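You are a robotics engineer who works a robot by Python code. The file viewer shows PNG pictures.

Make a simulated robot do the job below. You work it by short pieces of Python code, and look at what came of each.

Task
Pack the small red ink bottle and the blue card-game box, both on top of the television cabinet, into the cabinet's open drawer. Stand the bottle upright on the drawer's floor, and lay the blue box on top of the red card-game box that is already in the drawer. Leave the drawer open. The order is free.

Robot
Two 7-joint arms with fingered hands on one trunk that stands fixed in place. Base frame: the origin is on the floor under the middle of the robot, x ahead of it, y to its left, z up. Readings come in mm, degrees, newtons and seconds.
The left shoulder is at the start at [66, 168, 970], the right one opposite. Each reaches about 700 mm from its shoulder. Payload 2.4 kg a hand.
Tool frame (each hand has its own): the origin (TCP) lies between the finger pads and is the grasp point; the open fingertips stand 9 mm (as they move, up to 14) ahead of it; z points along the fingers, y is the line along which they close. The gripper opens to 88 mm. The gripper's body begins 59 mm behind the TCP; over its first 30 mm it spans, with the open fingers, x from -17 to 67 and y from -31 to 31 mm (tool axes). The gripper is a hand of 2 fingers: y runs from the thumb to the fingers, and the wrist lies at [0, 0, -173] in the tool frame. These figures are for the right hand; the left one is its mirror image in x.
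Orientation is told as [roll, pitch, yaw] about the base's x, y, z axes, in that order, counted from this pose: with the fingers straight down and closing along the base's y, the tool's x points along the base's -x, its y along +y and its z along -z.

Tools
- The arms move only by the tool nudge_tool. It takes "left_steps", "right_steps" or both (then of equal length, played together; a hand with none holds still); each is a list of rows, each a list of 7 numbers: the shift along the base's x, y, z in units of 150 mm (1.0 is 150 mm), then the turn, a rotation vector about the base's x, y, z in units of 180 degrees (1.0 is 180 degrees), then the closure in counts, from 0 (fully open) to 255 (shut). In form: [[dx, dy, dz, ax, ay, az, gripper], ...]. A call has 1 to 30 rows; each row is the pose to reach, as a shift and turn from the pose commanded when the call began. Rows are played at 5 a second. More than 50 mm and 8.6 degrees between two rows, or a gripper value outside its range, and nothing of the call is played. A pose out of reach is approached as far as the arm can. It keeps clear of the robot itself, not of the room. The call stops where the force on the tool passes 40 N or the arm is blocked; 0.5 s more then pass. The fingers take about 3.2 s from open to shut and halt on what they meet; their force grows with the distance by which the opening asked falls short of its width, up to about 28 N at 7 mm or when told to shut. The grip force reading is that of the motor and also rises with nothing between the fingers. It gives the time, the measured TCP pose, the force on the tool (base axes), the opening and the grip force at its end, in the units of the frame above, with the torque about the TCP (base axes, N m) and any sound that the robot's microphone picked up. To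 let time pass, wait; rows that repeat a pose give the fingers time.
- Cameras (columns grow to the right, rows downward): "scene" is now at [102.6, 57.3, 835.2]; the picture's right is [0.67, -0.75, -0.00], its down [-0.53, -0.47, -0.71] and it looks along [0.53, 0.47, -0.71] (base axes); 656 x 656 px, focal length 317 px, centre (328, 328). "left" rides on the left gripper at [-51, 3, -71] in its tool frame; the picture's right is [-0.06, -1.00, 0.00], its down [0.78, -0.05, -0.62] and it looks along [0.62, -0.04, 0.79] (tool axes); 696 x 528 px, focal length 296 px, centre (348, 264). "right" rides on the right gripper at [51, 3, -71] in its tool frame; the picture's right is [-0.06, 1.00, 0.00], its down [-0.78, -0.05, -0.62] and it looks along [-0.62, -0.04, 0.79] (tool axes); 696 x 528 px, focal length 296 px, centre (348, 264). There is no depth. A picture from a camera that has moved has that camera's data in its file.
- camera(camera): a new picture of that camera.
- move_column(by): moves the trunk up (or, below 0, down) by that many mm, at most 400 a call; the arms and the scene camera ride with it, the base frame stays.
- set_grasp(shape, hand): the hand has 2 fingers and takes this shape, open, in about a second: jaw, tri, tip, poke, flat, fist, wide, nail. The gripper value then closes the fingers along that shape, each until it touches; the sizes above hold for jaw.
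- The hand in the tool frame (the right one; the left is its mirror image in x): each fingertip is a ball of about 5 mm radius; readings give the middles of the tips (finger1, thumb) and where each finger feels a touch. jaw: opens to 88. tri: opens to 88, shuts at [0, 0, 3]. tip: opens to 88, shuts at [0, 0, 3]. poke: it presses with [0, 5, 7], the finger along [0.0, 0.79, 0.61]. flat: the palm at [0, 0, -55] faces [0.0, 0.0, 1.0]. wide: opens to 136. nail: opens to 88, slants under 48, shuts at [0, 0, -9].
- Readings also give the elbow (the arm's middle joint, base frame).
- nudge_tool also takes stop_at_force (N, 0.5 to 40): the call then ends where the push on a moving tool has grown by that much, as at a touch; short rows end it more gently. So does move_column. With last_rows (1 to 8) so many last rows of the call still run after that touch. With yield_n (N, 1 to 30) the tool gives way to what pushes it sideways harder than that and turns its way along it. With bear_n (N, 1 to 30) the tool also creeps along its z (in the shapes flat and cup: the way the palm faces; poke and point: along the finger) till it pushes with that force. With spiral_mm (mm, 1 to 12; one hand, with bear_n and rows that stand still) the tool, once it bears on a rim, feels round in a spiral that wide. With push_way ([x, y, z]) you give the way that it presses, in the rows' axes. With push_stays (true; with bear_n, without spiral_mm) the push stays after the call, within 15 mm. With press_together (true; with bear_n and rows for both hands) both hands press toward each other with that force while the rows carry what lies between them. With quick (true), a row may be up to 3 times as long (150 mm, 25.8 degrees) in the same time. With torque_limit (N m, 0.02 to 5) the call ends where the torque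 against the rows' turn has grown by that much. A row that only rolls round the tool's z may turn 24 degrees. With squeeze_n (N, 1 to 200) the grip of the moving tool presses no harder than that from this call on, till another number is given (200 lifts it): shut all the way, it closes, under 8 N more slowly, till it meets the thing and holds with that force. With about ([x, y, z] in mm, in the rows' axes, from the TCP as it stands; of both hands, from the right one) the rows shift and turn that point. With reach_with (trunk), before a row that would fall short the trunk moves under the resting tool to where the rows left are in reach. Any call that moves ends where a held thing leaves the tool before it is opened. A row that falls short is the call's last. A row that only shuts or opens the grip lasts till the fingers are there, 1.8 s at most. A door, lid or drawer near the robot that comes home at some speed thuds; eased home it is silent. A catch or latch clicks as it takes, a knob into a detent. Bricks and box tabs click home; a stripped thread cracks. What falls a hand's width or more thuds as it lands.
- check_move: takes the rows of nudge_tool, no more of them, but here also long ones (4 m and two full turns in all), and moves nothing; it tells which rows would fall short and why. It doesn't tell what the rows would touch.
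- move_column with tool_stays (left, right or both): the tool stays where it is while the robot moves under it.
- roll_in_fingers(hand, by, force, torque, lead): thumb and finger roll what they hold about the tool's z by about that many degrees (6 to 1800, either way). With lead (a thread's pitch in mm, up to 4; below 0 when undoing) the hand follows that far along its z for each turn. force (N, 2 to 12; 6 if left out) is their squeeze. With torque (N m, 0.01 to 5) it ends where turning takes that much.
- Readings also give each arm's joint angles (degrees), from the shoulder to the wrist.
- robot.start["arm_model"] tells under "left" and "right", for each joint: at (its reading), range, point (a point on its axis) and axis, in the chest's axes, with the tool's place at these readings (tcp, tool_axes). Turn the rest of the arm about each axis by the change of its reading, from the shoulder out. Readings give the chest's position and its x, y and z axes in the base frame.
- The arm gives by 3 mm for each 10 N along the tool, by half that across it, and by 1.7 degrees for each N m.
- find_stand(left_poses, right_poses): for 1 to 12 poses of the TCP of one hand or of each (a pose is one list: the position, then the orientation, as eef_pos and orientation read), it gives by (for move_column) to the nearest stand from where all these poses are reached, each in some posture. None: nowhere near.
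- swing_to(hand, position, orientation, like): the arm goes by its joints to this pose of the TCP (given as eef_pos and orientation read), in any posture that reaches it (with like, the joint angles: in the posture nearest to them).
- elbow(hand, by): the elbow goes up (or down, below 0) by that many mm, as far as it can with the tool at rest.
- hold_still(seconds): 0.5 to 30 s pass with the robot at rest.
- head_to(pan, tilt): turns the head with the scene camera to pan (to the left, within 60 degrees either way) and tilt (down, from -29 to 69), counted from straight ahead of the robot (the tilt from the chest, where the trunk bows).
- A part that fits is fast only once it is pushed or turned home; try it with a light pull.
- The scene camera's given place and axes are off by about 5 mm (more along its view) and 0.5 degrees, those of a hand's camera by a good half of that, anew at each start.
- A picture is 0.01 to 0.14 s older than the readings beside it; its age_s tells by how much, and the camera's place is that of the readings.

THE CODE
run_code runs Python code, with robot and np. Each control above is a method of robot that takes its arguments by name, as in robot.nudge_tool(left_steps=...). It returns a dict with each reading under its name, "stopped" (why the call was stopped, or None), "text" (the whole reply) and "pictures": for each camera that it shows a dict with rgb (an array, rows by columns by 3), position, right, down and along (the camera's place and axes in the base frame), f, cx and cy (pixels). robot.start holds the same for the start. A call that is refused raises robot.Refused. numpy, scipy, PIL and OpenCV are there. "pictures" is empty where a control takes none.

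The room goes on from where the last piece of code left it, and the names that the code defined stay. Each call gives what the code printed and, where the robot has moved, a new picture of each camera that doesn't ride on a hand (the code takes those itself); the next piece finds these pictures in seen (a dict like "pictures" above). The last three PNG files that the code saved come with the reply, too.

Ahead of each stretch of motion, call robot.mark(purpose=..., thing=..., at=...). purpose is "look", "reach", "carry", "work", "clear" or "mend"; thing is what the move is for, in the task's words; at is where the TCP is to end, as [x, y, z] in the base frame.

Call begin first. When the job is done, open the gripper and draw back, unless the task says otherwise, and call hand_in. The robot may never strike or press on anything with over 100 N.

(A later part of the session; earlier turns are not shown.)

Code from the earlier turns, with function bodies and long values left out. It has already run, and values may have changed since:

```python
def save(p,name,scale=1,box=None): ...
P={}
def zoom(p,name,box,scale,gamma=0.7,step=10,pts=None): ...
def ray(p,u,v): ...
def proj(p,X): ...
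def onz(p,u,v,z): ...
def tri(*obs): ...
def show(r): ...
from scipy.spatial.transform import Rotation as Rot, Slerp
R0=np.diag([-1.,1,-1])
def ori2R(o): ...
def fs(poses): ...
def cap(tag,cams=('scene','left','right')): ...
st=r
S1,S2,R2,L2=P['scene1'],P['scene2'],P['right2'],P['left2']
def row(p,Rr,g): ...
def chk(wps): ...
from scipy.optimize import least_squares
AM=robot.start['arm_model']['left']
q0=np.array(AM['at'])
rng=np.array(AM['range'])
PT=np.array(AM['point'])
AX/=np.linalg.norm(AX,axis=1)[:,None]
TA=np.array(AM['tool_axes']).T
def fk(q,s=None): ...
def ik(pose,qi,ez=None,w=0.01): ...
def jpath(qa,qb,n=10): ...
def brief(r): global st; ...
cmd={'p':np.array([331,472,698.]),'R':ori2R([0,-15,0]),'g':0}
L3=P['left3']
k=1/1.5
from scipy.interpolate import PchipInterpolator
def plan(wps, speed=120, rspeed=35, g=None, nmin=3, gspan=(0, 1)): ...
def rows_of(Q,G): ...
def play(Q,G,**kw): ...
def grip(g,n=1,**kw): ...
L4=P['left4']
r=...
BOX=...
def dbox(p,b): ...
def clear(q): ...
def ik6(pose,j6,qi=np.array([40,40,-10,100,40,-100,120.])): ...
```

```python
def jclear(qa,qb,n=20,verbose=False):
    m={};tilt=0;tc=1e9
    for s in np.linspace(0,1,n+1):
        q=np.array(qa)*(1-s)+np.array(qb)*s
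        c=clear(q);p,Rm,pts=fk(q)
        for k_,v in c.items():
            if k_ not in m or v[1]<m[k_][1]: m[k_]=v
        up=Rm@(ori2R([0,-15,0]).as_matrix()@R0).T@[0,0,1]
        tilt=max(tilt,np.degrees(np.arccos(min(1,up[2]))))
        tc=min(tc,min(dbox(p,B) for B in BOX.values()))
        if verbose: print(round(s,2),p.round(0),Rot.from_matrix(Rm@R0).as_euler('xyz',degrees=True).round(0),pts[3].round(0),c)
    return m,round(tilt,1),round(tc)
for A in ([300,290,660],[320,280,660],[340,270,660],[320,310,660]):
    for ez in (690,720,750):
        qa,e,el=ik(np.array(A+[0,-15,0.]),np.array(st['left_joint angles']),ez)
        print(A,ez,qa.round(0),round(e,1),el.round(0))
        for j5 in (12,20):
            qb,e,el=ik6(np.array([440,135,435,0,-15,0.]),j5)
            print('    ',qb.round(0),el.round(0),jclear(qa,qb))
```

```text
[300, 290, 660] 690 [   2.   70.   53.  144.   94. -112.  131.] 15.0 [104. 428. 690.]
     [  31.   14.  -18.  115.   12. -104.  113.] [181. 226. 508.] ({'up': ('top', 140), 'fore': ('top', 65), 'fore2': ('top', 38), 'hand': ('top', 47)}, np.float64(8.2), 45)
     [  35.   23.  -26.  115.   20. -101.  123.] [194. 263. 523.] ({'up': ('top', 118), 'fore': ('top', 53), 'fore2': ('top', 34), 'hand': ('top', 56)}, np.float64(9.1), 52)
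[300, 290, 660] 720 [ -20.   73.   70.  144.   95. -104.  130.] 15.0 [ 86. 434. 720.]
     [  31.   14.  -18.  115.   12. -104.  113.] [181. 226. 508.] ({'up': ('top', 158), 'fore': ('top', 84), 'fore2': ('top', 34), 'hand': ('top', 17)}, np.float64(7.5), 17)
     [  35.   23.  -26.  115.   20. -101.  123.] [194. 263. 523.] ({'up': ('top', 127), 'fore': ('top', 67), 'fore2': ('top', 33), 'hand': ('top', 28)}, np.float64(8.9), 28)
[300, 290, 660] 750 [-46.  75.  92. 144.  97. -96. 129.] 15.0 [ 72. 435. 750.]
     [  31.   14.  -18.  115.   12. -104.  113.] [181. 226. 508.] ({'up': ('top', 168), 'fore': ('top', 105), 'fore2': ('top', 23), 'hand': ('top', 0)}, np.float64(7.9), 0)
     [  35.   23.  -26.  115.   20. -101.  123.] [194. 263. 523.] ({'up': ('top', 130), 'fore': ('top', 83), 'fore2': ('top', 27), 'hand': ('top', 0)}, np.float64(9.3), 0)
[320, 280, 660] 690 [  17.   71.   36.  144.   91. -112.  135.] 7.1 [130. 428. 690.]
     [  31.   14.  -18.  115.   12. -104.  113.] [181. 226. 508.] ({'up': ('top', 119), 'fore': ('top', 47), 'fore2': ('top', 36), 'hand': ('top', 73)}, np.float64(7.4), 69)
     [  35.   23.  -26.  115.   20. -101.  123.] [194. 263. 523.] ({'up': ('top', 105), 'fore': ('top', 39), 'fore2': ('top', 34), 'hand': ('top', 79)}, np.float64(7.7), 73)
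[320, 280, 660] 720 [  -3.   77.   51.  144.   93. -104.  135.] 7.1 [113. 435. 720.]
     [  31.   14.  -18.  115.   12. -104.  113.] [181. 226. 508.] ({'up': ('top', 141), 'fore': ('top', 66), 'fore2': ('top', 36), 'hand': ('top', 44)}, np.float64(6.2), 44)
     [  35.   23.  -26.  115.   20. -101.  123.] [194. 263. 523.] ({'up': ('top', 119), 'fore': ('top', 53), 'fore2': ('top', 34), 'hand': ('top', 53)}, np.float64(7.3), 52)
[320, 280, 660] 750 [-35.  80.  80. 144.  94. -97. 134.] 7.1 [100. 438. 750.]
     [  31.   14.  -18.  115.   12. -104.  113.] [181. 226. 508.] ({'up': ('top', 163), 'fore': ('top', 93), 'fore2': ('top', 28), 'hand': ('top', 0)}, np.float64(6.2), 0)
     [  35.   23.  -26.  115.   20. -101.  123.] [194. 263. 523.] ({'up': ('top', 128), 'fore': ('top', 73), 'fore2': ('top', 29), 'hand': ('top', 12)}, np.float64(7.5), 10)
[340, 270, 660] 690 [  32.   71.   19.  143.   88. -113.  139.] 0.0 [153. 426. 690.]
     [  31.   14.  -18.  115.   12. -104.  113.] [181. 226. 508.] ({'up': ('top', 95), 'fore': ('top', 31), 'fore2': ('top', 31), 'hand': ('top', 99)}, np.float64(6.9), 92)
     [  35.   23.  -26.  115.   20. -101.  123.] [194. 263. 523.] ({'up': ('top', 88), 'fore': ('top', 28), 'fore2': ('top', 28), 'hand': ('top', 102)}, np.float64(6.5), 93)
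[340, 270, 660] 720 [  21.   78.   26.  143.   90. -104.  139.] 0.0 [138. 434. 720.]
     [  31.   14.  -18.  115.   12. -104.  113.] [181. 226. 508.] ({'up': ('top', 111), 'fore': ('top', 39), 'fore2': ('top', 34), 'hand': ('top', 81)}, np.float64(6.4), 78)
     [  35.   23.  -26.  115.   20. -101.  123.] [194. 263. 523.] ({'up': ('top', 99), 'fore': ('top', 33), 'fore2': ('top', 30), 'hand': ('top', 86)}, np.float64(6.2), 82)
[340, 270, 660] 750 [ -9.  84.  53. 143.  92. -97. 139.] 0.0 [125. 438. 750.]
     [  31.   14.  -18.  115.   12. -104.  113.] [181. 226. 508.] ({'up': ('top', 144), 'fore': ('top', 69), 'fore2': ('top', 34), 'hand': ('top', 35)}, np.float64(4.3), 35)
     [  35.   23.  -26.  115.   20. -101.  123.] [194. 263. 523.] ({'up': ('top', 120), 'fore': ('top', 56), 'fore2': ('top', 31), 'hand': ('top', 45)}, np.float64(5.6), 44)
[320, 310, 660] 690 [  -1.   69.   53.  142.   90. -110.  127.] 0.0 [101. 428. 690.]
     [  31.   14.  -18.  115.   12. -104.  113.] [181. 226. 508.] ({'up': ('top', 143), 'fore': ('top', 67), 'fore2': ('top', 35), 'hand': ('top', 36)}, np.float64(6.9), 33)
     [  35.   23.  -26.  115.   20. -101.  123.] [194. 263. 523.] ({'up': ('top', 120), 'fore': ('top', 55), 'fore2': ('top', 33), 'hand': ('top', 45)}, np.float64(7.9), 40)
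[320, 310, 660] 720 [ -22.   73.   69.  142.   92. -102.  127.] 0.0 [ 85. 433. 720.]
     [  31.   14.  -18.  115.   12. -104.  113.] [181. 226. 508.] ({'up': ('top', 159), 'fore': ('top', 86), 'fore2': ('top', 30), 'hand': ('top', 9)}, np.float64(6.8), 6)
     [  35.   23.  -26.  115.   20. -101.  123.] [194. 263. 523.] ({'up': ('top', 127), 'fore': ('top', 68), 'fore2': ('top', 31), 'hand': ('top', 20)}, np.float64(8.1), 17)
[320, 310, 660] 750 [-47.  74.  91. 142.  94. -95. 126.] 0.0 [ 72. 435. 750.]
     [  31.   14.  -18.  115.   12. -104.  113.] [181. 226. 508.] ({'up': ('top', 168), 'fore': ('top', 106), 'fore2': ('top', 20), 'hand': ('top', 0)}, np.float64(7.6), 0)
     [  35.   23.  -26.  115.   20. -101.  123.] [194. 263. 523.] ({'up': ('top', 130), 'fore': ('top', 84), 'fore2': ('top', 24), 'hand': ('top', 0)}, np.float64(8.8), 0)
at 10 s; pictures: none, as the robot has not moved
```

```python
def ikj(pose,j,val,qi,w=0.1):
    pose=np.array(pose,float);qi=np.array(qi,float)
    Rt=ori2R(pose[3:6]).as_matrix()@R0
    def f(q):
        p,Rm,pts=fk(q)
        return [*(p-pose[:3]),*(300*Rot.from_matrix(Rm@Rt.T).as_rotvec()),*(0.001*(q-qi)),w*(q[j]-val)]
    s=least_squares(f,np.clip(qi,rng[:,0]+.1,rng[:,1]-.1),bounds=(rng[:,0],rng[:,1]))
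    return s.x,np.linalg.norm(s.fun[:6]),fk(s.x)[2][3]
qh=[90,45,-110,95,50,-45,150]
for pose in [[452,130,430,0,-15,-15],[452,130,272,0,-15,-15]]+[[452,238,z,0,-l,-8] for l in (8,15) for z in (420,350,282)]:
    print(pose)
    for j3 in (-90,-110,-130,-145):
        q,e,el=ikj(pose,2,j3,qh)
        print('  ',j3,q.round(0),round(e,1),el.round(0),[v for v in clear(q).values()])
```

```text
[452, 130, 430, 0, -15, -15]
   -90 [ 83.  48. -90. 111.  50. -68. 145.] 0.0 [288. 351. 666.] [('top', 58), ('top', 55), ('top', 72), ('front', 125)]
   -110 [  99.   47. -110.  111.   54.  -59.  153.] 0.0 [311. 346. 707.] [('top', 99), ('top', 88), ('top', 91), ('front', 125)]
   -130 [ 114.   40. -130.  111.   57.  -47.  162.] 0.0 [335. 325. 752.] [('bar', 137), ('top', 124), ('top', 124), ('front', 125)]
   -145 [ 123.   32. -144.  111.   57.  -38.  172.] 0.0 [353. 297. 786.] [('bar', 165), ('bar', 150), ('bar', 151), ('front', 125)]
[452, 130, 272, 0, -15, -15]
   -90 [ 65.  34. -90.  78.  39. -47. 138.] 0.0 [275. 295. 587.] [('top', 65), ('top', 65), ('near', 81), ('near', 63)]
   -110 [  76.   32. -110.   78.   43.  -40.  150.] 0.0 [306. 289. 615.] [('top', 71), ('top', 71), ('near', 81), ('near', 63)]
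   -130 [  87.   27. -130.   78.   45.  -31.  165.] 0.0 [335. 269. 643.] [('top', 97), ('top', 97), ('near', 81), ('near', 63)]
   -145 [  91.   23. -137.   78.   45.  -28.  172.] 0.1 [345. 258. 653.] [('top', 111), ('top', 111), ('near', 81), ('near', 63)]
[452, 238, 420, 0, -8, -8]
   -90 [ 83.  61. -90. 103.  64. -63. 131.] 0.0 [251. 390. 690.] [('top', 83), ('top', 44), ('top', 40), ('top', 118)]
   -110 [  99.   60. -110.  103.   68.  -55.  135.] 0.0 [268. 387. 718.] [('top', 110), ('top', 65), ('top', 56), ('top', 118)]
   -130 [ 113.   55. -130.  103.   72.  -46.  139.] 0.0 [288. 376. 750.] [('top', 141), ('top', 89), ('top', 72), ('top', 118)]
   -145 [ 123.   49. -145.  103.   76.  -37.  143.] 0.0 [307. 359. 777.] [('bar', 162), ('bar', 97), ('top', 85), ('top', 118)]
[452, 238, 350, 0, -8, -8]
   -90 [ 75.  54. -90.  91.  59. -54. 129.] 0.0 [258. 370. 654.] [('top', 47), ('top', 13), ('top', 16), ('near', 90)]
   -110 [  88.   53. -110.   91.   64.  -46.  134.] 0.0 [280. 366. 681.] [('top', 73), ('top', 25), ('top', 25), ('near', 90)]
   -130 [ 101.   48. -130.   91.   69.  -37.  141.] 0.0 [305. 353. 710.] [('top', 101), ('top', 48), ('top', 46), ('near', 90)]
   -145 [ 110.   41. -145.   91.   72.  -28.  146.] 0.0 [327. 334. 732.] [('top', 126), ('top', 70), ('top', 64), ('near', 90)]
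[452, 238, 282, 0, -8, -8]
   -90 [ 68.  45. -90.  74.  58. -45. 124.] 0.0 [264. 339. 617.] [('top', 23), ('top', 22), ('top', 37), ('near', 78)]
   -110 [  79.   44. -110.   74.   65.  -37.  130.] 0.0 [288. 335. 640.] [('top', 40), ('top', 31), ('top', 39), ('near', 78)]
   -130 [  90.   39. -130.   74.   72.  -28.  137.] 0.0 [314. 321. 663.] [('top', 67), ('top', 47), ('top', 50), ('near', 78)]
   -145 [  96.   33. -145.   74.   77.  -20.  143.] 0.0 [335. 302. 679.] [('top', 91), ('top', 65), ('top', 65), ('near', 78)]
[452, 238, 420, 0, -15, -8]
   -90 [ 81.  64. -90. 108.  56. -57. 136.] 0.0 [238. 398. 690.] [('top', 87), ('top', 42), ('top', 36), ('top', 115)]
   -110 [  97.   63. -110.  108.   58.  -51.  141.] 0.0 [254. 395. 717.] [('top', 109), ('top', 62), ('top', 50), ('top', 115)]
   -130 [ 112.   58. -130.  108.   59.  -43.  148.] 0.0 [275. 386. 746.] [('top', 138), ('top', 83), ('top', 65), ('top', 115)]
   -145 [ 122.   52. -145.  108.   59.  -35.  155.] 0.0 [295. 371. 773.] [('top', 164), ('bar', 101), ('top', 77), ('top', 115)]
[452, 238, 350, 0, -15, -8]
   -90 [ 72.  57. -90.  95.  50. -48. 136.] 0.0 [246. 378. 654.] [('top', 51), ('top', 6), ('top', 10), ('near', 83)]
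   -110 [  87.   55. -110.   95.   52.  -42.  143.] 0.0 [268. 375. 680.] [('top', 72), ('top', 19), ('top', 19), ('near', 83)]
   -130 [ 100.   51. -130.   95.   52.  -34.  153.] 0.0 [294. 363. 707.] [('top', 99), ('top', 40), ('top', 38), ('near', 83)]
   -145 [ 109.   44. -145.   95.   50.  -26.  165.] 0.0 [318. 344. 729.] [('top', 122), ('top', 62), ('top', 56), ('near', 83)]
[452, 238, 282, 0, -15, -8]
   -90 [ 65.  48. -90.  79.  48. -39. 133.] 0.0 [252. 349. 617.] [('top', 21), ('top', 15), ('top', 31), ('near', 65)]
   -110 [  78.   46. -110.   79.   50.  -32.  143.] 0.0 [278. 344. 640.] [('top', 35), ('top', 22), ('top', 32), ('near', 65)]
   -130 [  89.   42. -130.   79.   50.  -24.  156.] 0.0 [306. 331. 662.] [('top', 61), ('top', 38), ('top', 42), ('near', 65)]
   -145 [  95.   36. -144.   79.   45.  -18.  172.] 0.0 [327. 313. 677.] [('top', 83), ('top', 55), ('top', 56), ('near', 65)]
at 10 s; pictures: none, as the robot has not moved
```

```python
print(S2['position'])
def jac(q):
    p,Rm,_=fk(q);J=np.zeros((6,7))
    for i in range(7):
        d=np.array(q,float);d[i]+=0.01;p2,R2_,_=fk(d)
        J[:3,i]=(p2-p)/0.01;J[3:,i]=300*Rot.from_matrix(R2_@Rm.T).as_rotvec()/0.01
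    return p,Rm,J
def minnorm(q,poses,sub=4):
    q=np.array(q,float);out=[]
    for pose in poses:
        Rt=ori2R(pose[3:6]).as_matrix()@R0
        for it in range(60):
            p,Rm,J=jac(q);e=np.r_[pose[:3]-p,300*Rot.from_matrix(Rt@Rm.T).as_rotvec()]
            n=np.linalg.norm(e)
            if n<0.2:break
            q=q+np.linalg.pinv(J)@(e*min(1,10/n))
        out.append(q.copy())
    return out
print(minnorm([-12.5,72.1,73.2,105.0,83.8,-113.7,87.7],[np.array([346.7,471.5,628.2,0,-15,0])])[0].round(1),'observed [-17.3, 67.8, 64.1, 106.4, 79.9, -100.1, 86.1]')
for q in minnorm(st['left_joint angles'],np.array([[346,460,655,0,-15,0],[370,320,655,0,-15,0],[410,240,580,0,-15,0],[447,135,420,0,-15,0],[447,135,260,0,-15,0]],float)):
    print(q.round(0),fk(q)[2][3].round(0),list(clear(q).values()))
import time
t=time.time()
res=[]
for A in ([325,300,660],[345,300,660],[345,320,670],[365,300,660],[345,280,660]):
  for ya in (0,-25):
    qa=minnorm(st['left_joint angles'],np.array([[346,460,655,0,-15,0],A+[0,-15,ya]],float))[-1]
    print(A,ya,qa.round(0),fk(qa)[2][3].round(0))
print(time.time()-t)
```

```text
[113.4  57.  641.3]
[ -15.9   68.    62.4  105.6   79.2 -100.    85.9] observed [-17.3, 67.8, 64.1, 106.4, 79.9, -100.1, 86.1]
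[ -16.   70.   66.  108.   82. -104.   89.] [ 81. 430. 705.] [('top', 210), ('top', 175), ('top', 171), ('bar', 102)]
[-17.  82.  57. 131.  88. -95. 124.] [118. 438. 745.] [('top', 203), ('top', 179), ('top', 179), ('bar', 107)]
[-31. 106.  45. 132.  77. -68. 148.] [202. 422. 805.] [('top', 206), ('top', 178), ('bar', 166), ('top', 123)]
[-67. 142.  48. 111.  53. -51. 181.] [341. 318. 748.] [('bar', 135), ('top', 126), ('top', 126), ('front', 118)]
[-94. 156.  48.  76.  43. -34. 184.] [336. 259. 635.] [('top', 105), ('top', 105), ('near', 67), ('near', 54)]
[325, 300, 660] 0 [ -15.   75.   63.  142.   92. -103.  130.] [ 97. 435. 721.]
[325, 300, 660] -25 [ -15.   73.   63.  139.   96. -101.  101.] [ 92. 433. 713.]
[345, 300, 660] 0 [-16.  80.  60. 139.  91. -99. 130.] [110. 437. 737.]
[345, 300, 660] -25 [-15.  78.  60. 135.  95. -97. 101.] [105. 436. 730.]
[345, 320, 670] 0 [ -15.   78.   62.  135.   91. -102.  125.] [105. 437. 731.]
[345, 320, 670] -25 [ -14.   76.   62.  131.   96. -101.   97.] [101. 436. 726.]
[365, 300, 660] 0 [-16.  84.  57. 135.  90. -95. 130.] [124. 438. 753.]
[365, 300, 660] -25 [-16.  82.  57. 131.  95. -93. 101.] [119. 438. 746.]
[345, 280, 660] 0 [-16.  83.  59. 141.  92. -96. 136.] [121. 438. 750.]
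[345, 280, 660] -25 [-15.  81.  59. 138.  96. -95. 107.] [114. 438. 740.]
0.3339965343475342
at 10 s; pictures: none, as the robot has not moved
```

```python
K=[np.array([[0,-a[2],a[1]],[a[2],0,-a[0]],[-a[1],a[0],0]]) for a in AX]
def fkv(Q):
    Q=np.atleast_2d(Q);n=len(Q)
    C=np.array(st['chest axes']).T;cp=np.array(st['chest position'])
    Rm=np.tile(C,(n,1,1));t=np.tile(cp,(n,1));pts=[]
    for i in range(7):
        pts.append(Rm@PT[i]+t)
        a=np.radians(Q[:,i]-q0[i])[:,None,None]
        Ri=np.eye(3)+np.sin(a)*K[i]+(1-np.cos(a))*(K[i]@K[i])
        Rm=Rm@Ri;t=pts[-1]-Rm@PT[i]
    return Rm@np.array(AM['tcp'])+t,Rm@TA,np.stack(pts,1)
UPT=(ori2R([0,-15,0]).as_matrix()@R0).T@[0,0,1]
def margins(Q):
    p,Rm,pts=fkv(Q);s=np.linspace(0,1,10)[None,:,None]
    def seg(a,b,bx=BOX): X=a[:,None]*(1-s)+b[:,None]*s; return min(dbox(X,B).min() for B in bx.values())
    w=pts[:,5]
    tor={'t':([-50,-20,0],[50,20,780])}
    return dict(up=seg(pts[:,1],pts[:,3])-45,fore=min(seg(pts[:,3],pts[:,4]),seg(pts[:,4],w))-40,hand=seg(w,p-60*Rm[:,:,2])-40,
      cam=seg(p+Rm@np.array([-51,0,-71.]),p+Rm@np.array([-51,0,-100.]))-22,tcp=seg(p-[0,0,10],p-50*Rm[:,:,2])-45,
      torso=min(seg(pts[:,4],w,tor),seg(w,p,tor))-130),np.degrees(np.arccos(np.clip((Rm@UPT)[:,2],-1,1))).max()
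def ikf(q,pose,j5=None,step=15):
    q=np.array(q,float);Rt=ori2R(pose[3:6]).as_matrix()@R0
    for it in range(80):
        p,Rm,pts=fkv(np.vstack([q,q+0.01*np.eye(7)]))
        dR=Rm[1:]@Rm[0].T-Rm[0]@Rm[0].T
        J=np.vstack([(p[1:]-p[0]).T,300*np.array([dR[:,2,1],dR[:,0,2],dR[:,1,0]])])/0.01
        e=np.r_[np.array(pose[:3])-p[0],300*Rot.from_matrix(Rt@Rm[0].T).as_rotvec()]
        if j5 is not None: J=np.vstack([J,3*np.eye(7)[4]]);e=np.r_[e,3*(j5-q[4])]
        n=np.linalg.norm(e)
        if n<0.2:break
        q=q+np.linalg.pinv(J)@(e*min(1,step/n))
    return q
ql=ikf(st['left_joint angles'],[346,460,655,0,-15,0])
qlow=np.array([31,14,-18,115,12,-104,113.])
def ev(x,ql=ql):
    qa=ikf(ql,[*x[:3],0,-15,x[3]],step=30);qb=ikf(qlow,[*x[4:7],0,-15,x[7]],x[8],step=60)
    m,tilt=margins(np.linspace(qa,qb,25))
    lim=min((np.r_[qa,qb]-np.tile(rng[:,0],2)).min(),(np.tile(rng[:,1],2)-np.r_[qa,qb]).min())
    return m,tilt,lim,qa,qb
def cost(x):
    m,tilt,lim,_,_=ev(x); return -min(m.values())+5*max(0,3-lim)+max(0,tilt-10)
from scipy.optimize import differential_evolution
t=time.time()
o=differential_evolution(cost,[(280,420),(180,350),(650,760),(-50,30),(300,460),(90,220),(425,500),(-45,20),(-10,30)],maxiter=25,popsize=8,seed=1,polish=False)
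print(time.time()-t,o.x.round(0),ev(o.x))
jclear(*ev(o.x)[3:],n=10,verbose=True)
```

```text
10.38477349281311 [352. 198. 680. -41. 329. 107. 461. -34.  18.] ({'up': np.float64(135.75585957400818), 'fore': np.float64(30.73412594986516), 'hand': np.float64(36.79379693414306), 'cam': np.float64(79.75082185011455), 'tcp': np.float64(31.49482965112864), 'torso': np.float64(96.56319781267413)}, np.float64(4.3560658558391285), np.float64(3.0215168182388936), array([-15.39615577, 100.63780627,  57.87642789, 140.75419039, 105.67229835, -81.2943304 , 108.66520972]), array([  14.46461745,   18.84516765,  -19.67646984,  140.97848318,   18.16507949, -110.26747075,   89.85199151]))
0.0 [352. 198. 680.] [ -0. -15. -41.] [171. 429. 814.] {'up': ('top', 222), 'fore': ('top', 224), 'fore2': ('top', 225), 'hand': ('top', 199)}
0.1 [356. 233. 655.] [  2. -15. -37.] [148. 436. 782.] {'up': ('top', 211), 'fore': ('top', 197), 'fore2': ('top', 197), 'hand': ('top', 159)}
0.2 [354. 259. 627.] [  3. -14. -33.] [128. 438. 747.] {'up': ('top', 197), 'fore': ('top', 169), 'fore2': ('top', 167), 'hand': ('top', 122)}
0.3 [349. 276. 595.] [  4. -14. -30.] [111. 433. 711.] {'up': ('top', 187), 'fore': ('top', 143), 'fore2': ('top', 136), 'hand': ('top', 92)}
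0.4 [341. 281. 562.] [  3. -13. -28.] [ 98. 422. 673.] {'up': ('top', 182), 'fore': ('top', 121), 'fore2': ('top', 105), 'hand': ('top', 77)}
0.5 [334. 274. 530.] [  3. -12. -26.] [ 89. 405. 637.] {'up': ('top', 181), 'fore': ('top', 108), 'fore2': ('top', 80), 'hand': ('top', 81)}
0.6 [329. 257. 501.] [  2. -11. -26.] [ 84. 382. 602.] {'up': ('top', 180), 'fore': ('top', 104), 'fore2': ('top', 70), 'hand': ('top', 97)}
0.7 [325. 229. 478.] [  1. -11. -27.] [ 84. 354. 570.] {'up': ('top', 182), 'fore': ('top', 110), 'fore2': ('top', 85), 'hand': ('top', 121)}
0.8 [325. 193. 463.] [  0. -12. -29.] [ 88. 321. 543.] {'up': ('top', 185), 'fore': ('top', 124), 'fore2': ('top', 113), 'hand': ('near', 152)}
0.9 [326. 152. 457.] [ -0. -13. -31.] [ 95. 285. 521.] {'up': ('top', 193), 'fore': ('top', 149), 'fore2': ('top', 145), 'hand': ('near', 145)}
1.0 [329. 107. 461.] [  0. -15. -34.] [104. 246. 505.] {'up': ('top', 206), 'fore': ('top', 181), 'fore2': ('top', 180), 'hand': ('front', 144)}
at 10 s; pictures: none, as the robot has not moved
```

```python
st_real=st
def chest(H):
    x=np.polyval(np.polyfit([0,70,200],[100.1,79.4,49.4],2),H);a=np.polyval(np.polyfit([0,70,200],[22.6,17.9,10.7],2),H)
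    return {'chest position':[x,1.5,772.8+H],'chest axes':ori2R([0,a,0]).as_matrix().T}
qnow=np.array(st_real['left_joint angles'])
for H in (70,100,130):
    qa=qnow
    for h in np.linspace(0,H,6):
        st=chest(h);qa=ikf(qa,[346,470,629+h,0,-15,0])
    print('H',H,qa.round(0))
    for A in (None,[360,320,629+H,0,-15,0]):
      qa2=qa if A is None else ikf(qa,A)
      for B in ([445,135,415+H,0,-15,0],[445,135,415+H,0,-15,-20]):
        for j5 in (10,20):
            qb=ikf(qlow,B,j5)
            m,tl=margins(np.linspace(qa2,qb,30))
            print('  ',A,B,j5,qb.round(0),{k_:int(v) for k_,v in m.items()},round(tl))
st=st_real
print('high route')
for ya in (-15,-30):
    qb,e,el=ikj([448,130,440,0,-15,ya],2,-125,qh)
    print(qb.round(0),margins(np.linspace(ql,qb,30)))
    jclear(ql,qb,n=6,verbose=True)
    q=qb
    for pose in [[448,130,350,0,-15,ya],[448,130,270,0,-15,ya],[448,130,440,0,-15,ya],[420,220,620,0,-15,0],[385,340,700,0,-15,30],[366,580,690,0,-15,90],[366,600,620,0,-15,90]]:
        q=ikf(q,pose);print(pose,q.round(0),fk(q)[2][3].round(0),{k_:int(v) for k_,v in margins(q)[0].items()})
```

```text
0, -15, 0] 20 [ 33.  22. -28. 106.  20. -95. 122.] {'up': 80, 'fore': 17, 'hand': -18, 'cam': -1, 'tcp': -44, 'torso': 165} 6
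   [360, 320, 699, 0, -15, 0] [445, 135, 485, 0, -15, -20] 10 [ 27.   6.  -8. 105.  10. -99.  81.] {'up': 126, 'fore': 13, 'hand': -37, 'cam': -9, 'tcp': -45, 'torso': 125} 3
   [360, 320, 699, 0, -15, 0] [445, 135, 485, 0, -15, -20] 20 [ 30.  17. -18. 105.  20. -96.  93.] {'up': 100, 'fore': 15, 'hand': -25, 'cam': 1, 'tcp': -45, 'torso': 152} 5
H 100 [-19.  73.  55. 102.  80. -96.  88.]
   None [445, 135, 515, 0, -15, 0] 10 [ 28.  11. -17. 104.  10. -98. 109.] {'up': 119, 'fore': 11, 'hand': -40, 'cam': -22, 'tcp': -45, 'torso': 134} 12
   None [445, 135, 515, 0, -15, 0] 20 [ 33.  21. -28. 104.  20. -95. 121.] {'up': 87, 'fore': 19, 'hand': -40, 'cam': -22, 'tcp': -45, 'torso': 163} 12
   None [445, 135, 515, 0, -15, -20] 10 [ 27.   5.  -8. 103.  10. -98.  81.] {'up': 132, 'fore': 7, 'hand': -40, 'cam': -22, 'tcp': -45, 'torso': 124} 10
   None [445, 135, 515, 0, -15, -20] 20 [ 29.  16. -18. 103.  20. -95.  92.] {'up': 106, 'fore': 14, 'hand': -40, 'cam': -22, 'tcp': -45, 'torso': 151} 11
   [360, 320, 729, 0, -15, 0] [445, 135, 515, 0, -15, 0] 10 [ 28.  11. -17. 104.  10. -98. 109.] {'up': 115, 'fore': 36, 'hand': -18, 'cam': 4, 'tcp': -45, 'torso': 134} 4
   [360, 320, 729, 0, -15, 0] [445, 135, 515, 0, -15, 0] 20 [ 33.  21. -28. 104.  20. -95. 121.] {'up': 86, 'fore': 37, 'hand': -6, 'cam': 15, 'tcp': -45, 'torso': 163} 6
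   [360, 320, 729, 0, -15, 0] [445, 135, 515, 0, -15, -20] 10 [ 27.   5.  -8. 103.  10. -98.  81.] {'up': 128, 'fore': 34, 'hand': -24, 'cam': 7, 'tcp': -45, 'torso': 124} 3
   [360, 320, 729, 0, -15, 0] [445, 135, 515, 0, -15, -20] 20 [ 29.  16. -18. 103.  20. -95.  92.] {'up': 103, 'fore': 36, 'hand': -11, 'cam': 17, 'tcp': -45, 'torso': 151} 4
H 130 [-20.  74.  53. 100.  81. -94.  88.]
   None [445, 135, 545, 0, -15, 0] 10 [ 28.  11. -17. 102.  10. -97. 109.] {'up': 125, 'fore': 37, 'hand': -40, 'cam': -20, 'tcp': -45, 'torso': 132} 11
   None [445, 135, 545, 0, -15, 0] 20 [ 32.  21. -28. 102.  20. -94. 120.] {'up': 99, 'fore': 45, 'hand': -34, 'cam': -10, 'tcp': -45, 'torso': 161} 12
   None [445, 135, 545, 0, -15, -20] 10 [ 27.   5.  -8. 101.  10. -98.  81.] {'up': 137, 'fore': 33, 'hand': -40, 'cam': -20, 'tcp': -45, 'torso': 123} 10
   None [445, 135, 545, 0, -15, -20] 20 [ 29.  16. -18. 101.  20. -95.  92.] {'up': 114, 'fore': 40, 'hand': -40, 'cam': -9, 'tcp': -45, 'torso': 149} 10
   [360, 320, 759, 0, -15, 0] [445, 135, 545, 0, -15, 0] 10 [ 28.  11. -17. 102.  10. -97. 109.] {'up': 122, 'fore': 58, 'hand': -2, 'cam': 16, 'tcp': -45, 'torso': 132} 4
   [360, 320, 759, 0, -15, 0] [445, 135, 545, 0, -15, 0] 20 [ 32.  21. -28. 102.  20. -94. 120.] {'up': 98, 'fore': 60, 'hand': 10, 'cam': 20, 'tcp': -38, 'torso': 161} 6
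   [360, 320, 759, 0, -15, 0] [445, 135, 545, 0, -15, -20] 10 [ 27.   5.  -8. 101.  10. -98.  81.] {'up': 133, 'fore': 56, 'hand': -5, 'cam': 19, 'tcp': -45, 'torso': 123} 3
   [360, 320, 759, 0, -15, 0] [445, 135, 545, 0, -15, -20] 20 [ 29.  16. -18. 101.  20. -95.  92.] {'up': 112, 'fore': 58, 'hand': 5, 'cam': 23, 'tcp': -40, 'torso': 149} 4
high route
[ 112.   43. -125.  114.   57.  -52.  160.] ({'up': np.float64(-5.035516051398837), 'fore': np.float64(-16.185465006472214), 'hand': np.float64(-40.0), 'cam': np.float64(-22.0), 'tcp': np.float64(-45.0), 'torso': np.float64(244.63383143764855)}, np.float64(18.802139049503435))
0.0 [346. 460. 655.] [  0. -15.  -0.] [ 81. 430. 705.] {'up': ('top', 210), 'fore': ('top', 175), 'fore2': ('top', 171), 'hand': ('bar', 102)}
0.17 [390. 406. 581.] [ -9. -14.   7.] [107. 420. 666.] {'up': ('top', 170), 'fore': ('top', 112), 'fore2': ('top', 102), 'hand': ('top', 30)}
0.33 [437. 317. 530.] [-16. -14.   7.] [151. 405. 638.] {'up': ('top', 120), 'fore': ('top', 51), 'fore2': ('top', 47), 'hand': ('top', 22)}
0.5 [467. 214. 503.] [-19. -14.   3.] [205. 386. 631.] {'up': ('top', 67), 'fore': ('top', 23), 'fore2': ('top', 24), 'hand': ('top', 104)}
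0.67 [469. 128. 485.] [-18. -15.  -3.] [258. 366. 648.] {'up': ('top', 40), 'fore': ('top', 37), 'fore2': ('top', 52), 'hand': ('front', 175)}
0.83 [456.  93. 462.] [-11. -15. -10.] [301. 349. 687.] {'up': ('top', 80), 'fore': ('top', 77), 'fore2': ('top', 89), 'hand': ('front', 137)}
1.0 [448. 130. 440.] [ -0. -15. -15.] [327. 336. 746.] {'up': ('bar', 134), 'fore': ('top', 119), 'fore2': ('top', 119), 'hand': ('front', 133)}
[448, 130, 350, 0, -15, -15] [  97.   36. -126.   98.   47.  -43.  163.] [334. 310. 690.] {'up': 50, 'fore': 48, 'hand': 40, 'cam': 57, 'tcp': 32, 'torso': 244}
[448, 130, 270, 0, -15, -15] [  85.   28. -126.   78.   44.  -33.  163.] [328. 275. 636.] {'up': 44, 'fore': 37, 'hand': 19, 'cam': 33, 'tcp': 30, 'torso': 244}
[448, 130, 440, 0, -15, -15] [ 112.   43. -125.  114.   57.  -52.  160.] [327. 336. 746.] {'up': 90, 'fore': 79, 'hand': 93, 'cam': 124, 'tcp': 41, 'torso': 244}
[420, 220, 620, 0, -15, 0] [ 143.   71. -119.  131.   84.  -76.  150.] [218. 414. 810.] {'up': 160, 'fore': 146, 'hand': 116, 'cam': 146, 'tcp': 95, 'torso': 251}
[385, 340, 700, 0, -15, 30] [ 157.   89. -111.  124.   90. -103.  153.] [143. 437. 779.] {'up': 166, 'fore': 166, 'hand': 78, 'cam': 97, 'tcp': 21, 'torso': 290}
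[366, 580, 690, 0, -15, 90] [ 155.   88. -113.   71.   70. -103.  158.] [148. 436. 781.] {'up': 165, 'fore': 162, 'hand': 99, 'cam': 141, 'tcp': 27, 'torso': 363}
[366, 600, 620, 0, -15, 90] [ 147.   89. -120.   68.   75.  -89.  158.] [145. 437. 769.] {'up': 157, 'fore': 121, 'hand': 29, 'cam': 71, 'tcp': -42, 'torso': 368}
[ 112.   45. -125.  113.   60.  -47.  141.] ({'up': np.float64(-1.2868513241079214), 'fore': np.float64(-13.566707969410103), 'hand': np.float64(-40.0), 'cam': np.float64(-22.0), 'tcp': np.float64(-45.0), 'torso': np.float64(252.313736780346)}, np.float64(18.21984964173757))
0.0 [346. 460. 655.] [  0. -15.  -0.] [ 81. 430. 705.] {'up': ('top', 210), 'fore': ('top', 175), 'fore2': ('top', 171), 'hand': ('bar', 102)}
0.17 [392. 405. 583.] [ -9. -15.   3.] [108. 420. 667.] {'up': ('top', 170), 'fore': ('top', 113), 'fore2': ('top', 103), 'hand': ('top', 32)}
0.33 [440. 316. 533.] [-15. -16.   2.] [151. 406. 640.] {'up': ('top', 121), 'fore': ('top', 53), 'fore2': ('bar', 49), 'hand': ('top', 22)}
0.5 [469. 214. 506.] [-19. -17.  -5.] [203. 388. 634.] {'up': ('top', 69), 'fore': ('top', 26), 'fore2': ('top', 26), 'hand': ('top', 100)}
0.67 [472. 129. 488.] [-17. -19. -14.] [255. 370. 651.] {'up': ('top', 44), 'fore': ('top', 39), 'fore2': ('top', 49), 'hand': ('top', 172)}
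0.83 [457.  95. 464.] [-10. -18. -23.] [297. 354. 689.] {'up': ('top', 81), 'fore': ('top', 76), 'fore2': ('top', 84), 'hand': ('front', 140)}
1.0 [448. 130. 440.] [  0. -15. -30.] [322. 342. 746.] {'up': ('bar', 136), 'fore': ('top', 114), 'fore2': ('top', 114), 'hand': ('front', 135)}
[448, 130, 350, 0, -15, -30] [  98.   38. -126.   97.   51.  -38.  144.] [330. 316. 691.] {'up': 49, 'fore': 43, 'hand': 41, 'cam': 51, 'tcp': 32, 'torso': 252}
[448, 130, 270, 0, -15, -30] [  85.   29. -126.   77.   49.  -28.  143.] [327. 279. 638.] {'up': 40, 'fore': 40, 'hand': 22, 'cam': 36, 'tcp': 31, 'torso': 252}
[448, 130, 440, 0, -15, -30] [ 112.   45. -125.  113.   60.  -47.  141.] [322. 342. 747.] {'up': 91, 'fore': 74, 'hand': 95, 'cam': 121, 'tcp': 41, 'torso': 252}
[420, 220, 620, 0, -15, 0] [ 141.   71. -117.  131.   84.  -77.  150.] [218. 415. 808.] {'up': 158, 'fore': 145, 'hand': 116, 'cam': 146, 'tcp': 95, 'torso': 251}
[385, 340, 700, 0, -15, 30] [ 156.   89. -109.  124.   90. -103.  153.] [144. 437. 779.] {'up': 166, 'fore': 166, 'hand': 78, 'cam': 97, 'tcp': 21, 'torso': 290}
[366, 580, 690, 0, -15, 90] [ 153.   88. -111.   71.   70. -103.  158.] [148. 436. 780.] {'up': 164, 'fore': 162, 'hand': 99, 'cam': 141, 'tcp': 27, 'torso': 363}
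[366, 600, 620, 0, -15, 90] [ 145.   89. -118.   68.   75.  -89.  158.] [145. 437. 769.] {'up': 157, 'fore': 121, 'hand': 29, 'cam': 71, 'tcp': -42, 'torso': 368}
at 10 s; pictures: none, as the robot has not moved
```

```python
def plen(Q): return np.linalg.norm(np.diff(fkv(Q)[0],axis=0),axis=1).sum()
qmid=np.array([5,55,20,138,60,-105,110.])
def ev2(x,ql=ql):
    qa=ikf(ql,[*x[:3],0,-15,x[3]],step=40)
    qm=ikf(qmid,[*x[4:7],0,-15,x[7]],x[8],step=80)
    qb=ikf(qlow,[*x[9:12],0,-15,x[12]],x[13],step=80)
    Q=np.vstack([np.linspace(qa,qm,14),np.linspace(qm,qb,14)])
    m,tilt=margins(Q)
    lim=min((Q-rng[:,0]).min(),(rng[:,1]-Q).min())
    Lp=plen(Q)+np.linalg.norm(x[:3]-fkv(ql)[0][0])+np.linalg.norm(x[9:12]-np.array([447,130,390]))
    return m,tilt,lim,Lp,qa,qm,qb
def cost2(x):
    m,tilt,lim,Lp,*_=ev2(x); return -min(m.values())+5*max(0,3-lim)+max(0,tilt-8)+0.15*Lp+0.05*(abs(x[3])+abs(x[7]-x[3])+abs(x[12]-x[7]))
t=time.time()
o2=differential_evolution(cost2,[(290,380),(230,340),(650,680),(-40,10),(270,380),(150,300),(430,600),(-45,10),(25,80),(380,450),(110,170),(425,460),(-30,10),(0,22)],maxiter=45,popsize=6,seed=1,polish=False)
e=ev2(o2.x)
print(time.time()-t,o2.x.round(0),e)
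jclear(e[4],e[5],n=5,verbose=True);jclear(e[5],e[6],n=5,verbose=True)
```

```text
31.01162576675415 [342. 279. 652. -17. 344. 224. 482. -18.  48. 412. 155. 442.  -8.  15.] ({'up': np.float64(106.32856905854803), 'fore': np.float64(25.548951527513324), 'hand': np.float64(37.14816552116805), 'cam': np.float64(71.40099124018913), 'tcp': np.float64(27.764004230619676), 'torso': np.float64(136.86618508269953)}, np.float64(2.7440896752673325), np.float64(3.55358713970935), np.float64(552.8230488417806), array([-15.24626209,  79.87265499,  57.22381352, 140.44641286,  92.80491057, -94.84743925, 116.2317589 ]), array([  9.42463978,  58.78040655,  -6.63454317, 139.87627746,  47.72863621, -86.94941667, 116.66722409]), array([  24.76400734,   16.52329143,  -12.28298544,  123.08748207,   15.43281557, -105.74460051,  103.14530455]))
0.0 [342. 279. 652.] [ -0. -15. -17.] [112. 437. 736.] {'up': ('top', 202), 'fore': ('top', 179), 'fore2': ('top', 178), 'hand': ('top', 127)}
0.2 [345. 286. 616.] [  0. -14. -14.] [105. 434. 714.] {'up': ('top', 194), 'fore': ('top', 155), 'fore2': ('top', 151), 'hand': ('top', 96)}
0.4 [347. 284. 579.] [  0. -14. -13.] [102. 428. 690.] {'up': ('top', 185), 'fore': ('top', 131), 'fore2': ('top', 120), 'hand': ('top', 78)}
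0.6 [347. 273. 543.] [  0. -14. -13.] [101. 420. 666.] {'up': ('top', 176), 'fore': ('top', 111), 'fore2': ('top', 90), 'hand': ('top', 83)}
0.8 [346. 253. 510.] [  0. -14. -14.] [104. 409. 642.] {'up': ('top', 167), 'fore': ('top', 95), 'fore2': ('top', 70), 'hand': ('top', 100)}
1.0 [344. 224. 482.] [  0. -15. -18.] [109. 397. 620.] {'up': ('top', 159), 'fore': ('top', 86), 'fore2': ('top', 66), 'hand': ('top', 125)}
0.0 [344. 224. 482.] [  0. -15. -18.] [109. 397. 620.] {'up': ('top', 159), 'fore': ('top', 86), 'fore2': ('top', 66), 'hand': ('top', 125)}
0.2 [361. 221. 471.] [  1. -17. -15.] [111. 373. 588.] {'up': ('top', 156), 'fore': ('top', 84), 'fore2': ('top', 70), 'hand': ('top', 130)}
0.4 [376. 213. 461.] [  1. -17. -12.] [117. 344. 559.] {'up': ('top', 151), 'fore': ('top', 87), 'fore2': ('top', 81), 'hand': ('top', 139)}
0.6 [390. 200. 452.] [  1. -17. -10.] [126. 312. 535.] {'up': ('top', 152), 'fore': ('top', 100), 'fore2': ('top', 98), 'hand': ('near', 135)}
0.8 [401. 180. 445.] [  1. -16.  -9.] [138. 276. 517.] {'up': ('top', 162), 'fore': ('top', 124), 'fore2': ('top', 123), 'hand': ('near', 130)}
1.0 [411. 155. 442.] [ -0. -15.  -8.] [152. 238. 506.] {'up': ('top', 178), 'fore': ('top', 155), 'fore2': ('top', 155), 'hand': ('near', 130)}
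at 10 s; pictures: none, as the robot has not moved
```

```python
robot.mark(purpose='carry',thing='small red ink bottle',at=[447,125,270])
Q,G=plan([[346,463,655,0,-15,0],[343,400,668,0,-15,-5],[338,285,655,0,-15,-18]],speed=150)
print(robot.check_move(left_steps=rows_of(Q,G))['text'])
r=play(Q,G)
robot.mark(purpose='look',thing='television cabinet',at=[338,285,655])
robot.head_to(pan=48,tilt=20)
cap('6'); save(P['left6'],'a.png',1.5)
print(P['scene6']['along'])
```

```text
every row is in reach
left fingertips at the last pose, as now bent (base frame): [[346.0, 307.0, 653.0], [332.0, 264.0, 653.0]]
time: 12.3
left_eef_pos: [337.5, 287.5, 656.5]
left_orientation: [0.1, -15.1, -18.3]
left_ft_force: [-0.1, -0.2, -0.9]
left_torque: [0.01, 0.01, -0.02]
left_finger_gap: 34.2
left_grip_force: 13.4
left_shape: jaw
left_fingertips: [[0.5, 21.9, 3.7], [-0.2, -22.8, 3.0]]
left_touch: [[-0.2, 20.1, 2.7], [-0.7, -19.9, 3.1]]
left_joint angles: [-12.8, 77.3, 57.8, 140.2, 93.8, -97.9, 112.8]
left_elbow: [105.5, 438.2, 726.1]
left joints allow a turn about the tool's z of: [280.0, -60.0]
trunk travel left (down, up): [-2.0, 847.0]
chest position: [99.5, 0.6, 771.6]
stopped: None
[ 0.6398  0.6601 -0.3936]
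at 14 s; pictures: scene, a.png
```

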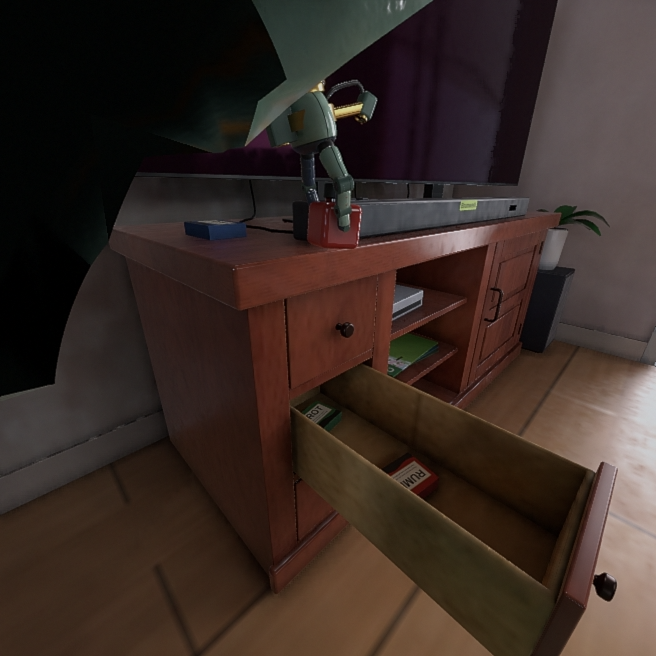

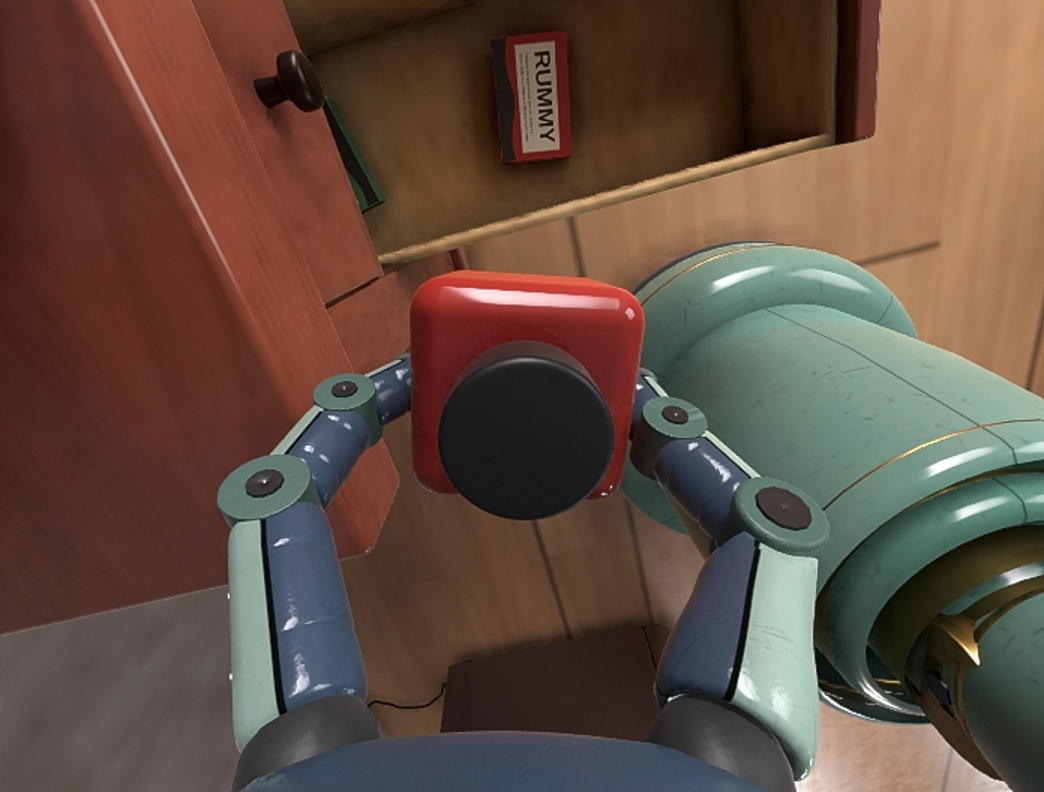

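```python
r=robot.camera(camera='left');print(r['time']);P['left6b']=r['pictures']['left']
def capc(p,pts):
    # pts: left,right extremes of the cap's top (1.5x px); cap diameter 23.6
    (u1,v1),(u2,v2)=np.array(pts)/1.5
    depth=23.4*p['f']/np.hypot(u2-u1,v2-v1)
    o,d=ray(p,(u1+u2)/2,(v1+v2)/2);return o+d*depth/(d@p['along'])
a=capc(P['left5'],[(432,479),(623,490)]);b=capc(P['left6'],[(439,432),(614,443)])
print(a,b)
Ta=ori2R([-0.2,-15.1,0]).as_matrix()@R0;Tb=ori2R(st['left_orientation']).as_matrix()@R0
print(Ta.T@(a-[347.8,469.9,628.3]),Tb.T@(b-st['left_eef_pos']))
zoom(P['scene6'],'a.png',(240,60,420,270),5,step=20)
save(P['left6b'],'b.png',1.5)
```

```text
Traceback (most recent call last):
  File "code24", line 2, in <module>
    r=robot.camera(camera='left');print(r['time']);P['left6b']=r['pictures']['left']
                                        ~^^^^^^^^
KeyError: 'time'
at 14 s; pictures: none, as the robot has not moved
```

```python
P['left6b']=r['pictures']['left']
def capc(p,pts):
    (u1,v1),(u2,v2)=np.array(pts)/1.5
    depth=23.4*p['f']/np.hypot(u2-u1,v2-v1)
    o,d=ray(p,(u1+u2)/2,(v1+v2)/2);return o+d*depth/(d@p['along'])
a=capc(P['left5'],[(432,479),(623,490)]);b=capc(P['left6'],[(439,432),(614,443)])
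print(a,b)
Ta=ori2R([-0.2,-15.1,0]).as_matrix()@R0;Tb=ori2R(st['left_orientation']).as_matrix()@R0
print(Ta.T@(a-[347.8,469.9,628.3]),Tb.T@(b-st['left_eef_pos']))
zoom(P['scene6'],'a.png',(240,60,420,270),5,step=20)
save(P['left6b'],'b.png',1.5)
```

```text
[346.8057718  468.66906986 665.08910463] [340.38520538 286.46736223 684.97975327]
[ -8.62382751  -1.35581073 -35.77335985] [-10.37685654  -0.02788236 -26.6984488 ]
at 14 s; pictures: a.png, b.png
```

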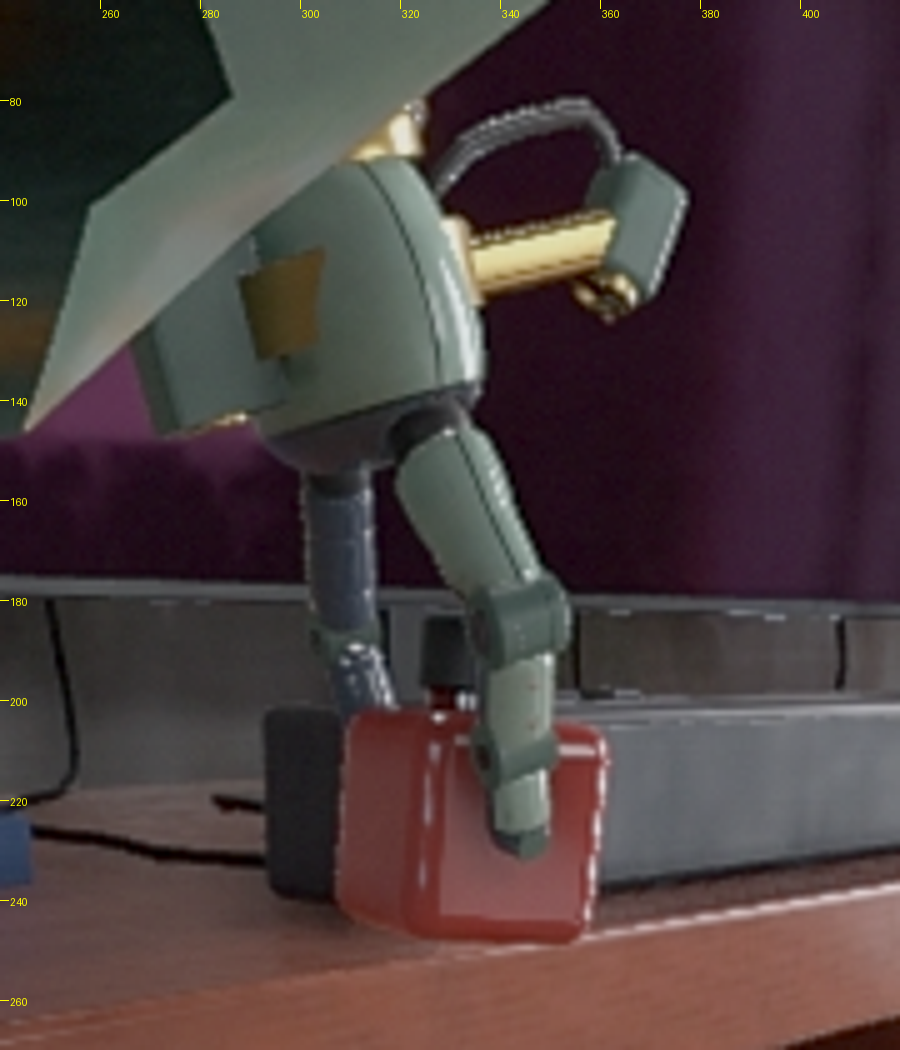

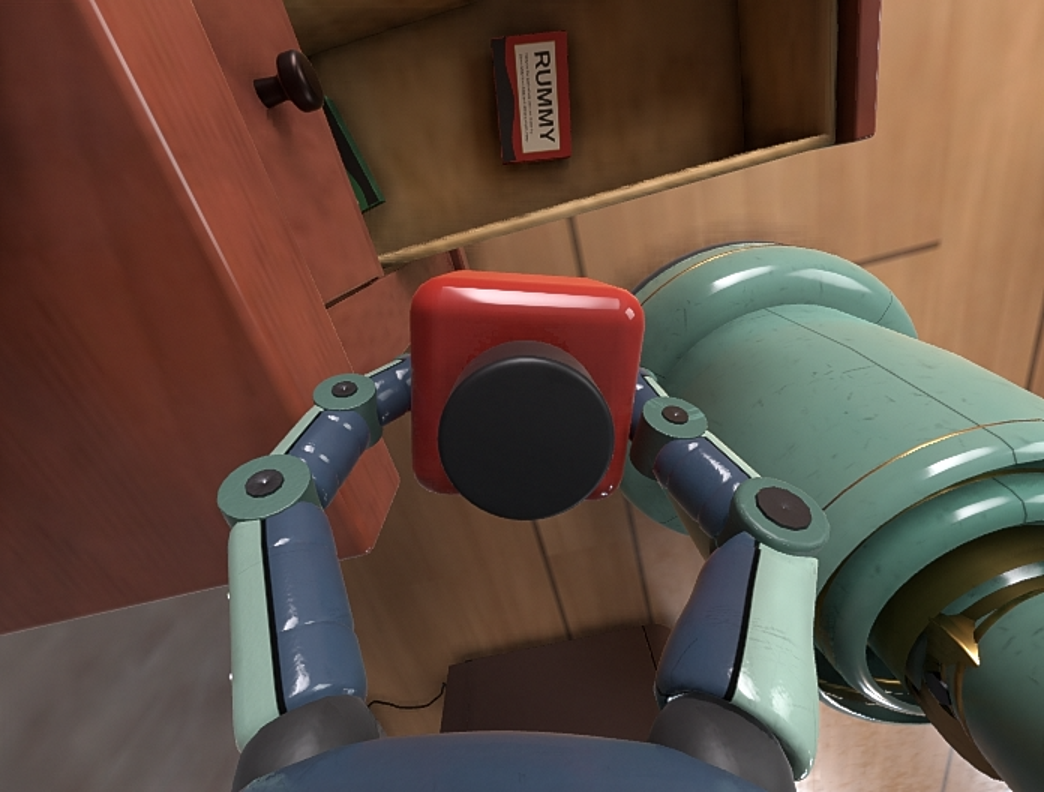

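```python
r=robot.hold_still(seconds=0.5);brief(r)
cap('7')
import cv2
def shift(pa,pb,box=(270,170,435,355)):
    f=lambda p:cv2.cvtColor(p['rgb'].astype(np.uint8),cv2.COLOR_RGB2GRAY)[box[1]:box[3],box[0]:box[2]].astype(np.float32)
    return cv2.phaseCorrelate(f(pa),f(pb))
print(shift(P['left6'],P['left6b']),shift(P['left6'],P['left7']),shift(P['left6'],P['left6']))
L6=P['left6'];S6=P['scene6']
print('red',tri((L6,567*k,30*k),(R2,466,164)),tri((L6,571*k,156*k),(R2,486.5,100.5)),tri((L6,502*k,163*k),(R2,527,105)),tri((L6,493*k,38*k),(R2,504,167)),sep='\n')
print('wall',tri((L6,830*k,134*k),(L3,991*k,243*k),(R2,384,93)))
for z in (268,272): print([onz(L6,u*k,v*k,z).round(1) for u,v in [(567,30),(571,156),(502,163),(493,38)]])
qa=np.array(st['left_joint angles'])
for M,j5 in (([335,220,482,0,-12,-20],48),([335,220,470,0,-12,-25],48),([325,225,470,0,-12,-25],48),([325,225,470,0,-12,-25],42)):
    qm=ikf(qmid,M,j5);qb=ikf(qlow,[430,140,435,0,-10,-8],15)
    print(qm.round(0),qb.round(0),margins(np.linspace(qa,qm,20)),margins(np.linspace(qm,qb,20)),sep='\n')
```

```text
time: 14.1
left_eef_pos: [337.3, 287.8, 656.6]
left_orientation: [-0.1, -15.1, -18.1]
left_ft_force: [0.0, 0.0, -0.5]
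left_mean force: [0.38, 0.27, -0.82]
left_torque: [0.03, -0.01, 0.02]
left_finger_gap: 34.2
left_grip_force: 14.1
left_shape: jaw
left_fingertips: [[0.5, 21.9, 3.7], [-0.2, -22.8, 3.0]]
left_touch: [[0.0, 19.7, 2.4], [0.1, -19.6, 2.9]]
left_joint angles: [-12.8, 77.2, 57.8, 140.2, 93.9, -98.0, 112.8]
left_elbow: [105.5, 438.2, 726.1]
trunk travel left (down, up): [-2.0, 847.0]
chest position: [99.5, 0.6, 771.6]
stopped: None
((0.002375261965866571, 0.006348356336559391), 0.9996278035971854) ((-0.005069540178439524, -0.01217991941280161), 0.9982117176055908) ((0.0, 0.0), 1.0)
red
(array([492.3, 199.8, 269.7]), [array([ 0.1, -3.8]), array([ 0.7, -2.3])])
(array([398.6, 215.9, 262.8]), [array([ 0.1, -2.3]), array([ 0.8, -2.1])])
(array([409.3, 280.7, 261. ]), [array([-0.1, -2. ]), array([ 0.8, -1.9])])
(array([499.9, 262.7, 276.4]), [array([-0.2, -2.8]), array([ 0.6, -1.7])])
wall (array([359.5,  48.2, 371.4]), [array([-1.4, -3.6]), array([ 3.2, -1.7]), array([ 0.5, -6.1])])
[array([489. , 200.4, 268. ]), array([395.5, 217.3, 268. ]), array([406.2, 281.3, 268. ]), array([499.4, 262.9, 268. ])]
[array([487.9, 201.1, 272. ]), array([395.2, 217.9, 272. ]), array([405.9, 281.3, 272. ]), array([498.3, 263.1, 272. ])]
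[ 10.  54.  -5. 141.  48. -94. 113.]
[  32.   14.  -15.  115.   15. -109.  103.]
({'up': np.float64(115.22357729563274), 'fore': np.float64(27.40015649989732), 'hand': np.float64(34.425058989713904), 'cam': np.float64(70.29839482222788), 'tcp': np.float64(22.788251301095258), 'torso': np.float64(196.7127055874472)}, np.float64(3.603325384661328))
({'up': np.float64(98.90895130104153), 'fore': np.float64(31.261178887185494), 'hand': np.float64(88.94679181086522), 'cam': np.float64(124.40595412912526), 'tcp': np.float64(25.90059948467068), 'torso': np.float64(148.3109033370224)}, np.float64(5.000331344312508))
[  9.  56.  -8. 139.  48. -89. 108.]
[  32.   14.  -15.  115.   15. -109.  103.]
({'up': np.float64(116.60127308128529), 'fore': np.float64(23.80222980626256), 'hand': np.float64(33.61407735940418), 'cam': np.float64(70.65417987159533), 'tcp': np.float64(23.44624458237905), 'torso': np.float64(199.61375461944334)}, np.float64(3.4353928401832023))
({'up': np.float64(98.92819674042778), 'fore': np.float64(28.30639111972522), 'hand': np.float64(85.15901122550643), 'cam': np.float64(124.40595412912526), 'tcp': np.float64(20.407249422950784), 'torso': np.float64(148.3109033370224)}, np.float64(5.000331344312508))
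[  4.  57.  -3. 140.  48. -88. 107.]
[  32.   14.  -15.  115.   15. -109.  103.]
({'up': np.float64(128.36927564685422), 'fore': np.float64(28.471188146358514), 'hand': np.float64(33.69880452559673), 'cam': np.float64(71.01306820521012), 'tcp': np.float64(23.831367524397123), 'torso': np.float64(196.05359211986251)}, np.float64(3.4576052284881937))
({'up': np.float64(106.43012513687071), 'fore': np.float64(33.217348624972814), 'hand': np.float64(81.22465981364645), 'cam': np.float64(122.98958846639587), 'tcp': np.float64(14.719427037201285), 'torso': np.float64(148.3109033370224)}, np.float64(5.000331344312508))
[   4.   40.    4.  140.   42. -101.   94.]
[  32.   14.  -15.  115.   15. -109.  103.]
({'up': np.float64(144.33329363758187), 'fore': np.float64(30.216107700787646), 'hand': np.float64(19.754824957993414), 'cam': np.float64(56.72771832567426), 'tcp': np.float64(11.732070013102948), 'torso': np.float64(180.8771573475355)}, np.float64(3.5910896277668796))
({'up': np.float64(121.7493899903171), 'fore': np.float64(52.599019671165365), 'hand': np.float64(82.1749452411787), 'cam': np.float64(124.40595412912526), 'tcp': np.float64(13.897306197210249), 'torso': np.float64(148.3109033370224)}, np.float64(5.000331344312508))
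at 14 s; pictures: scene
```

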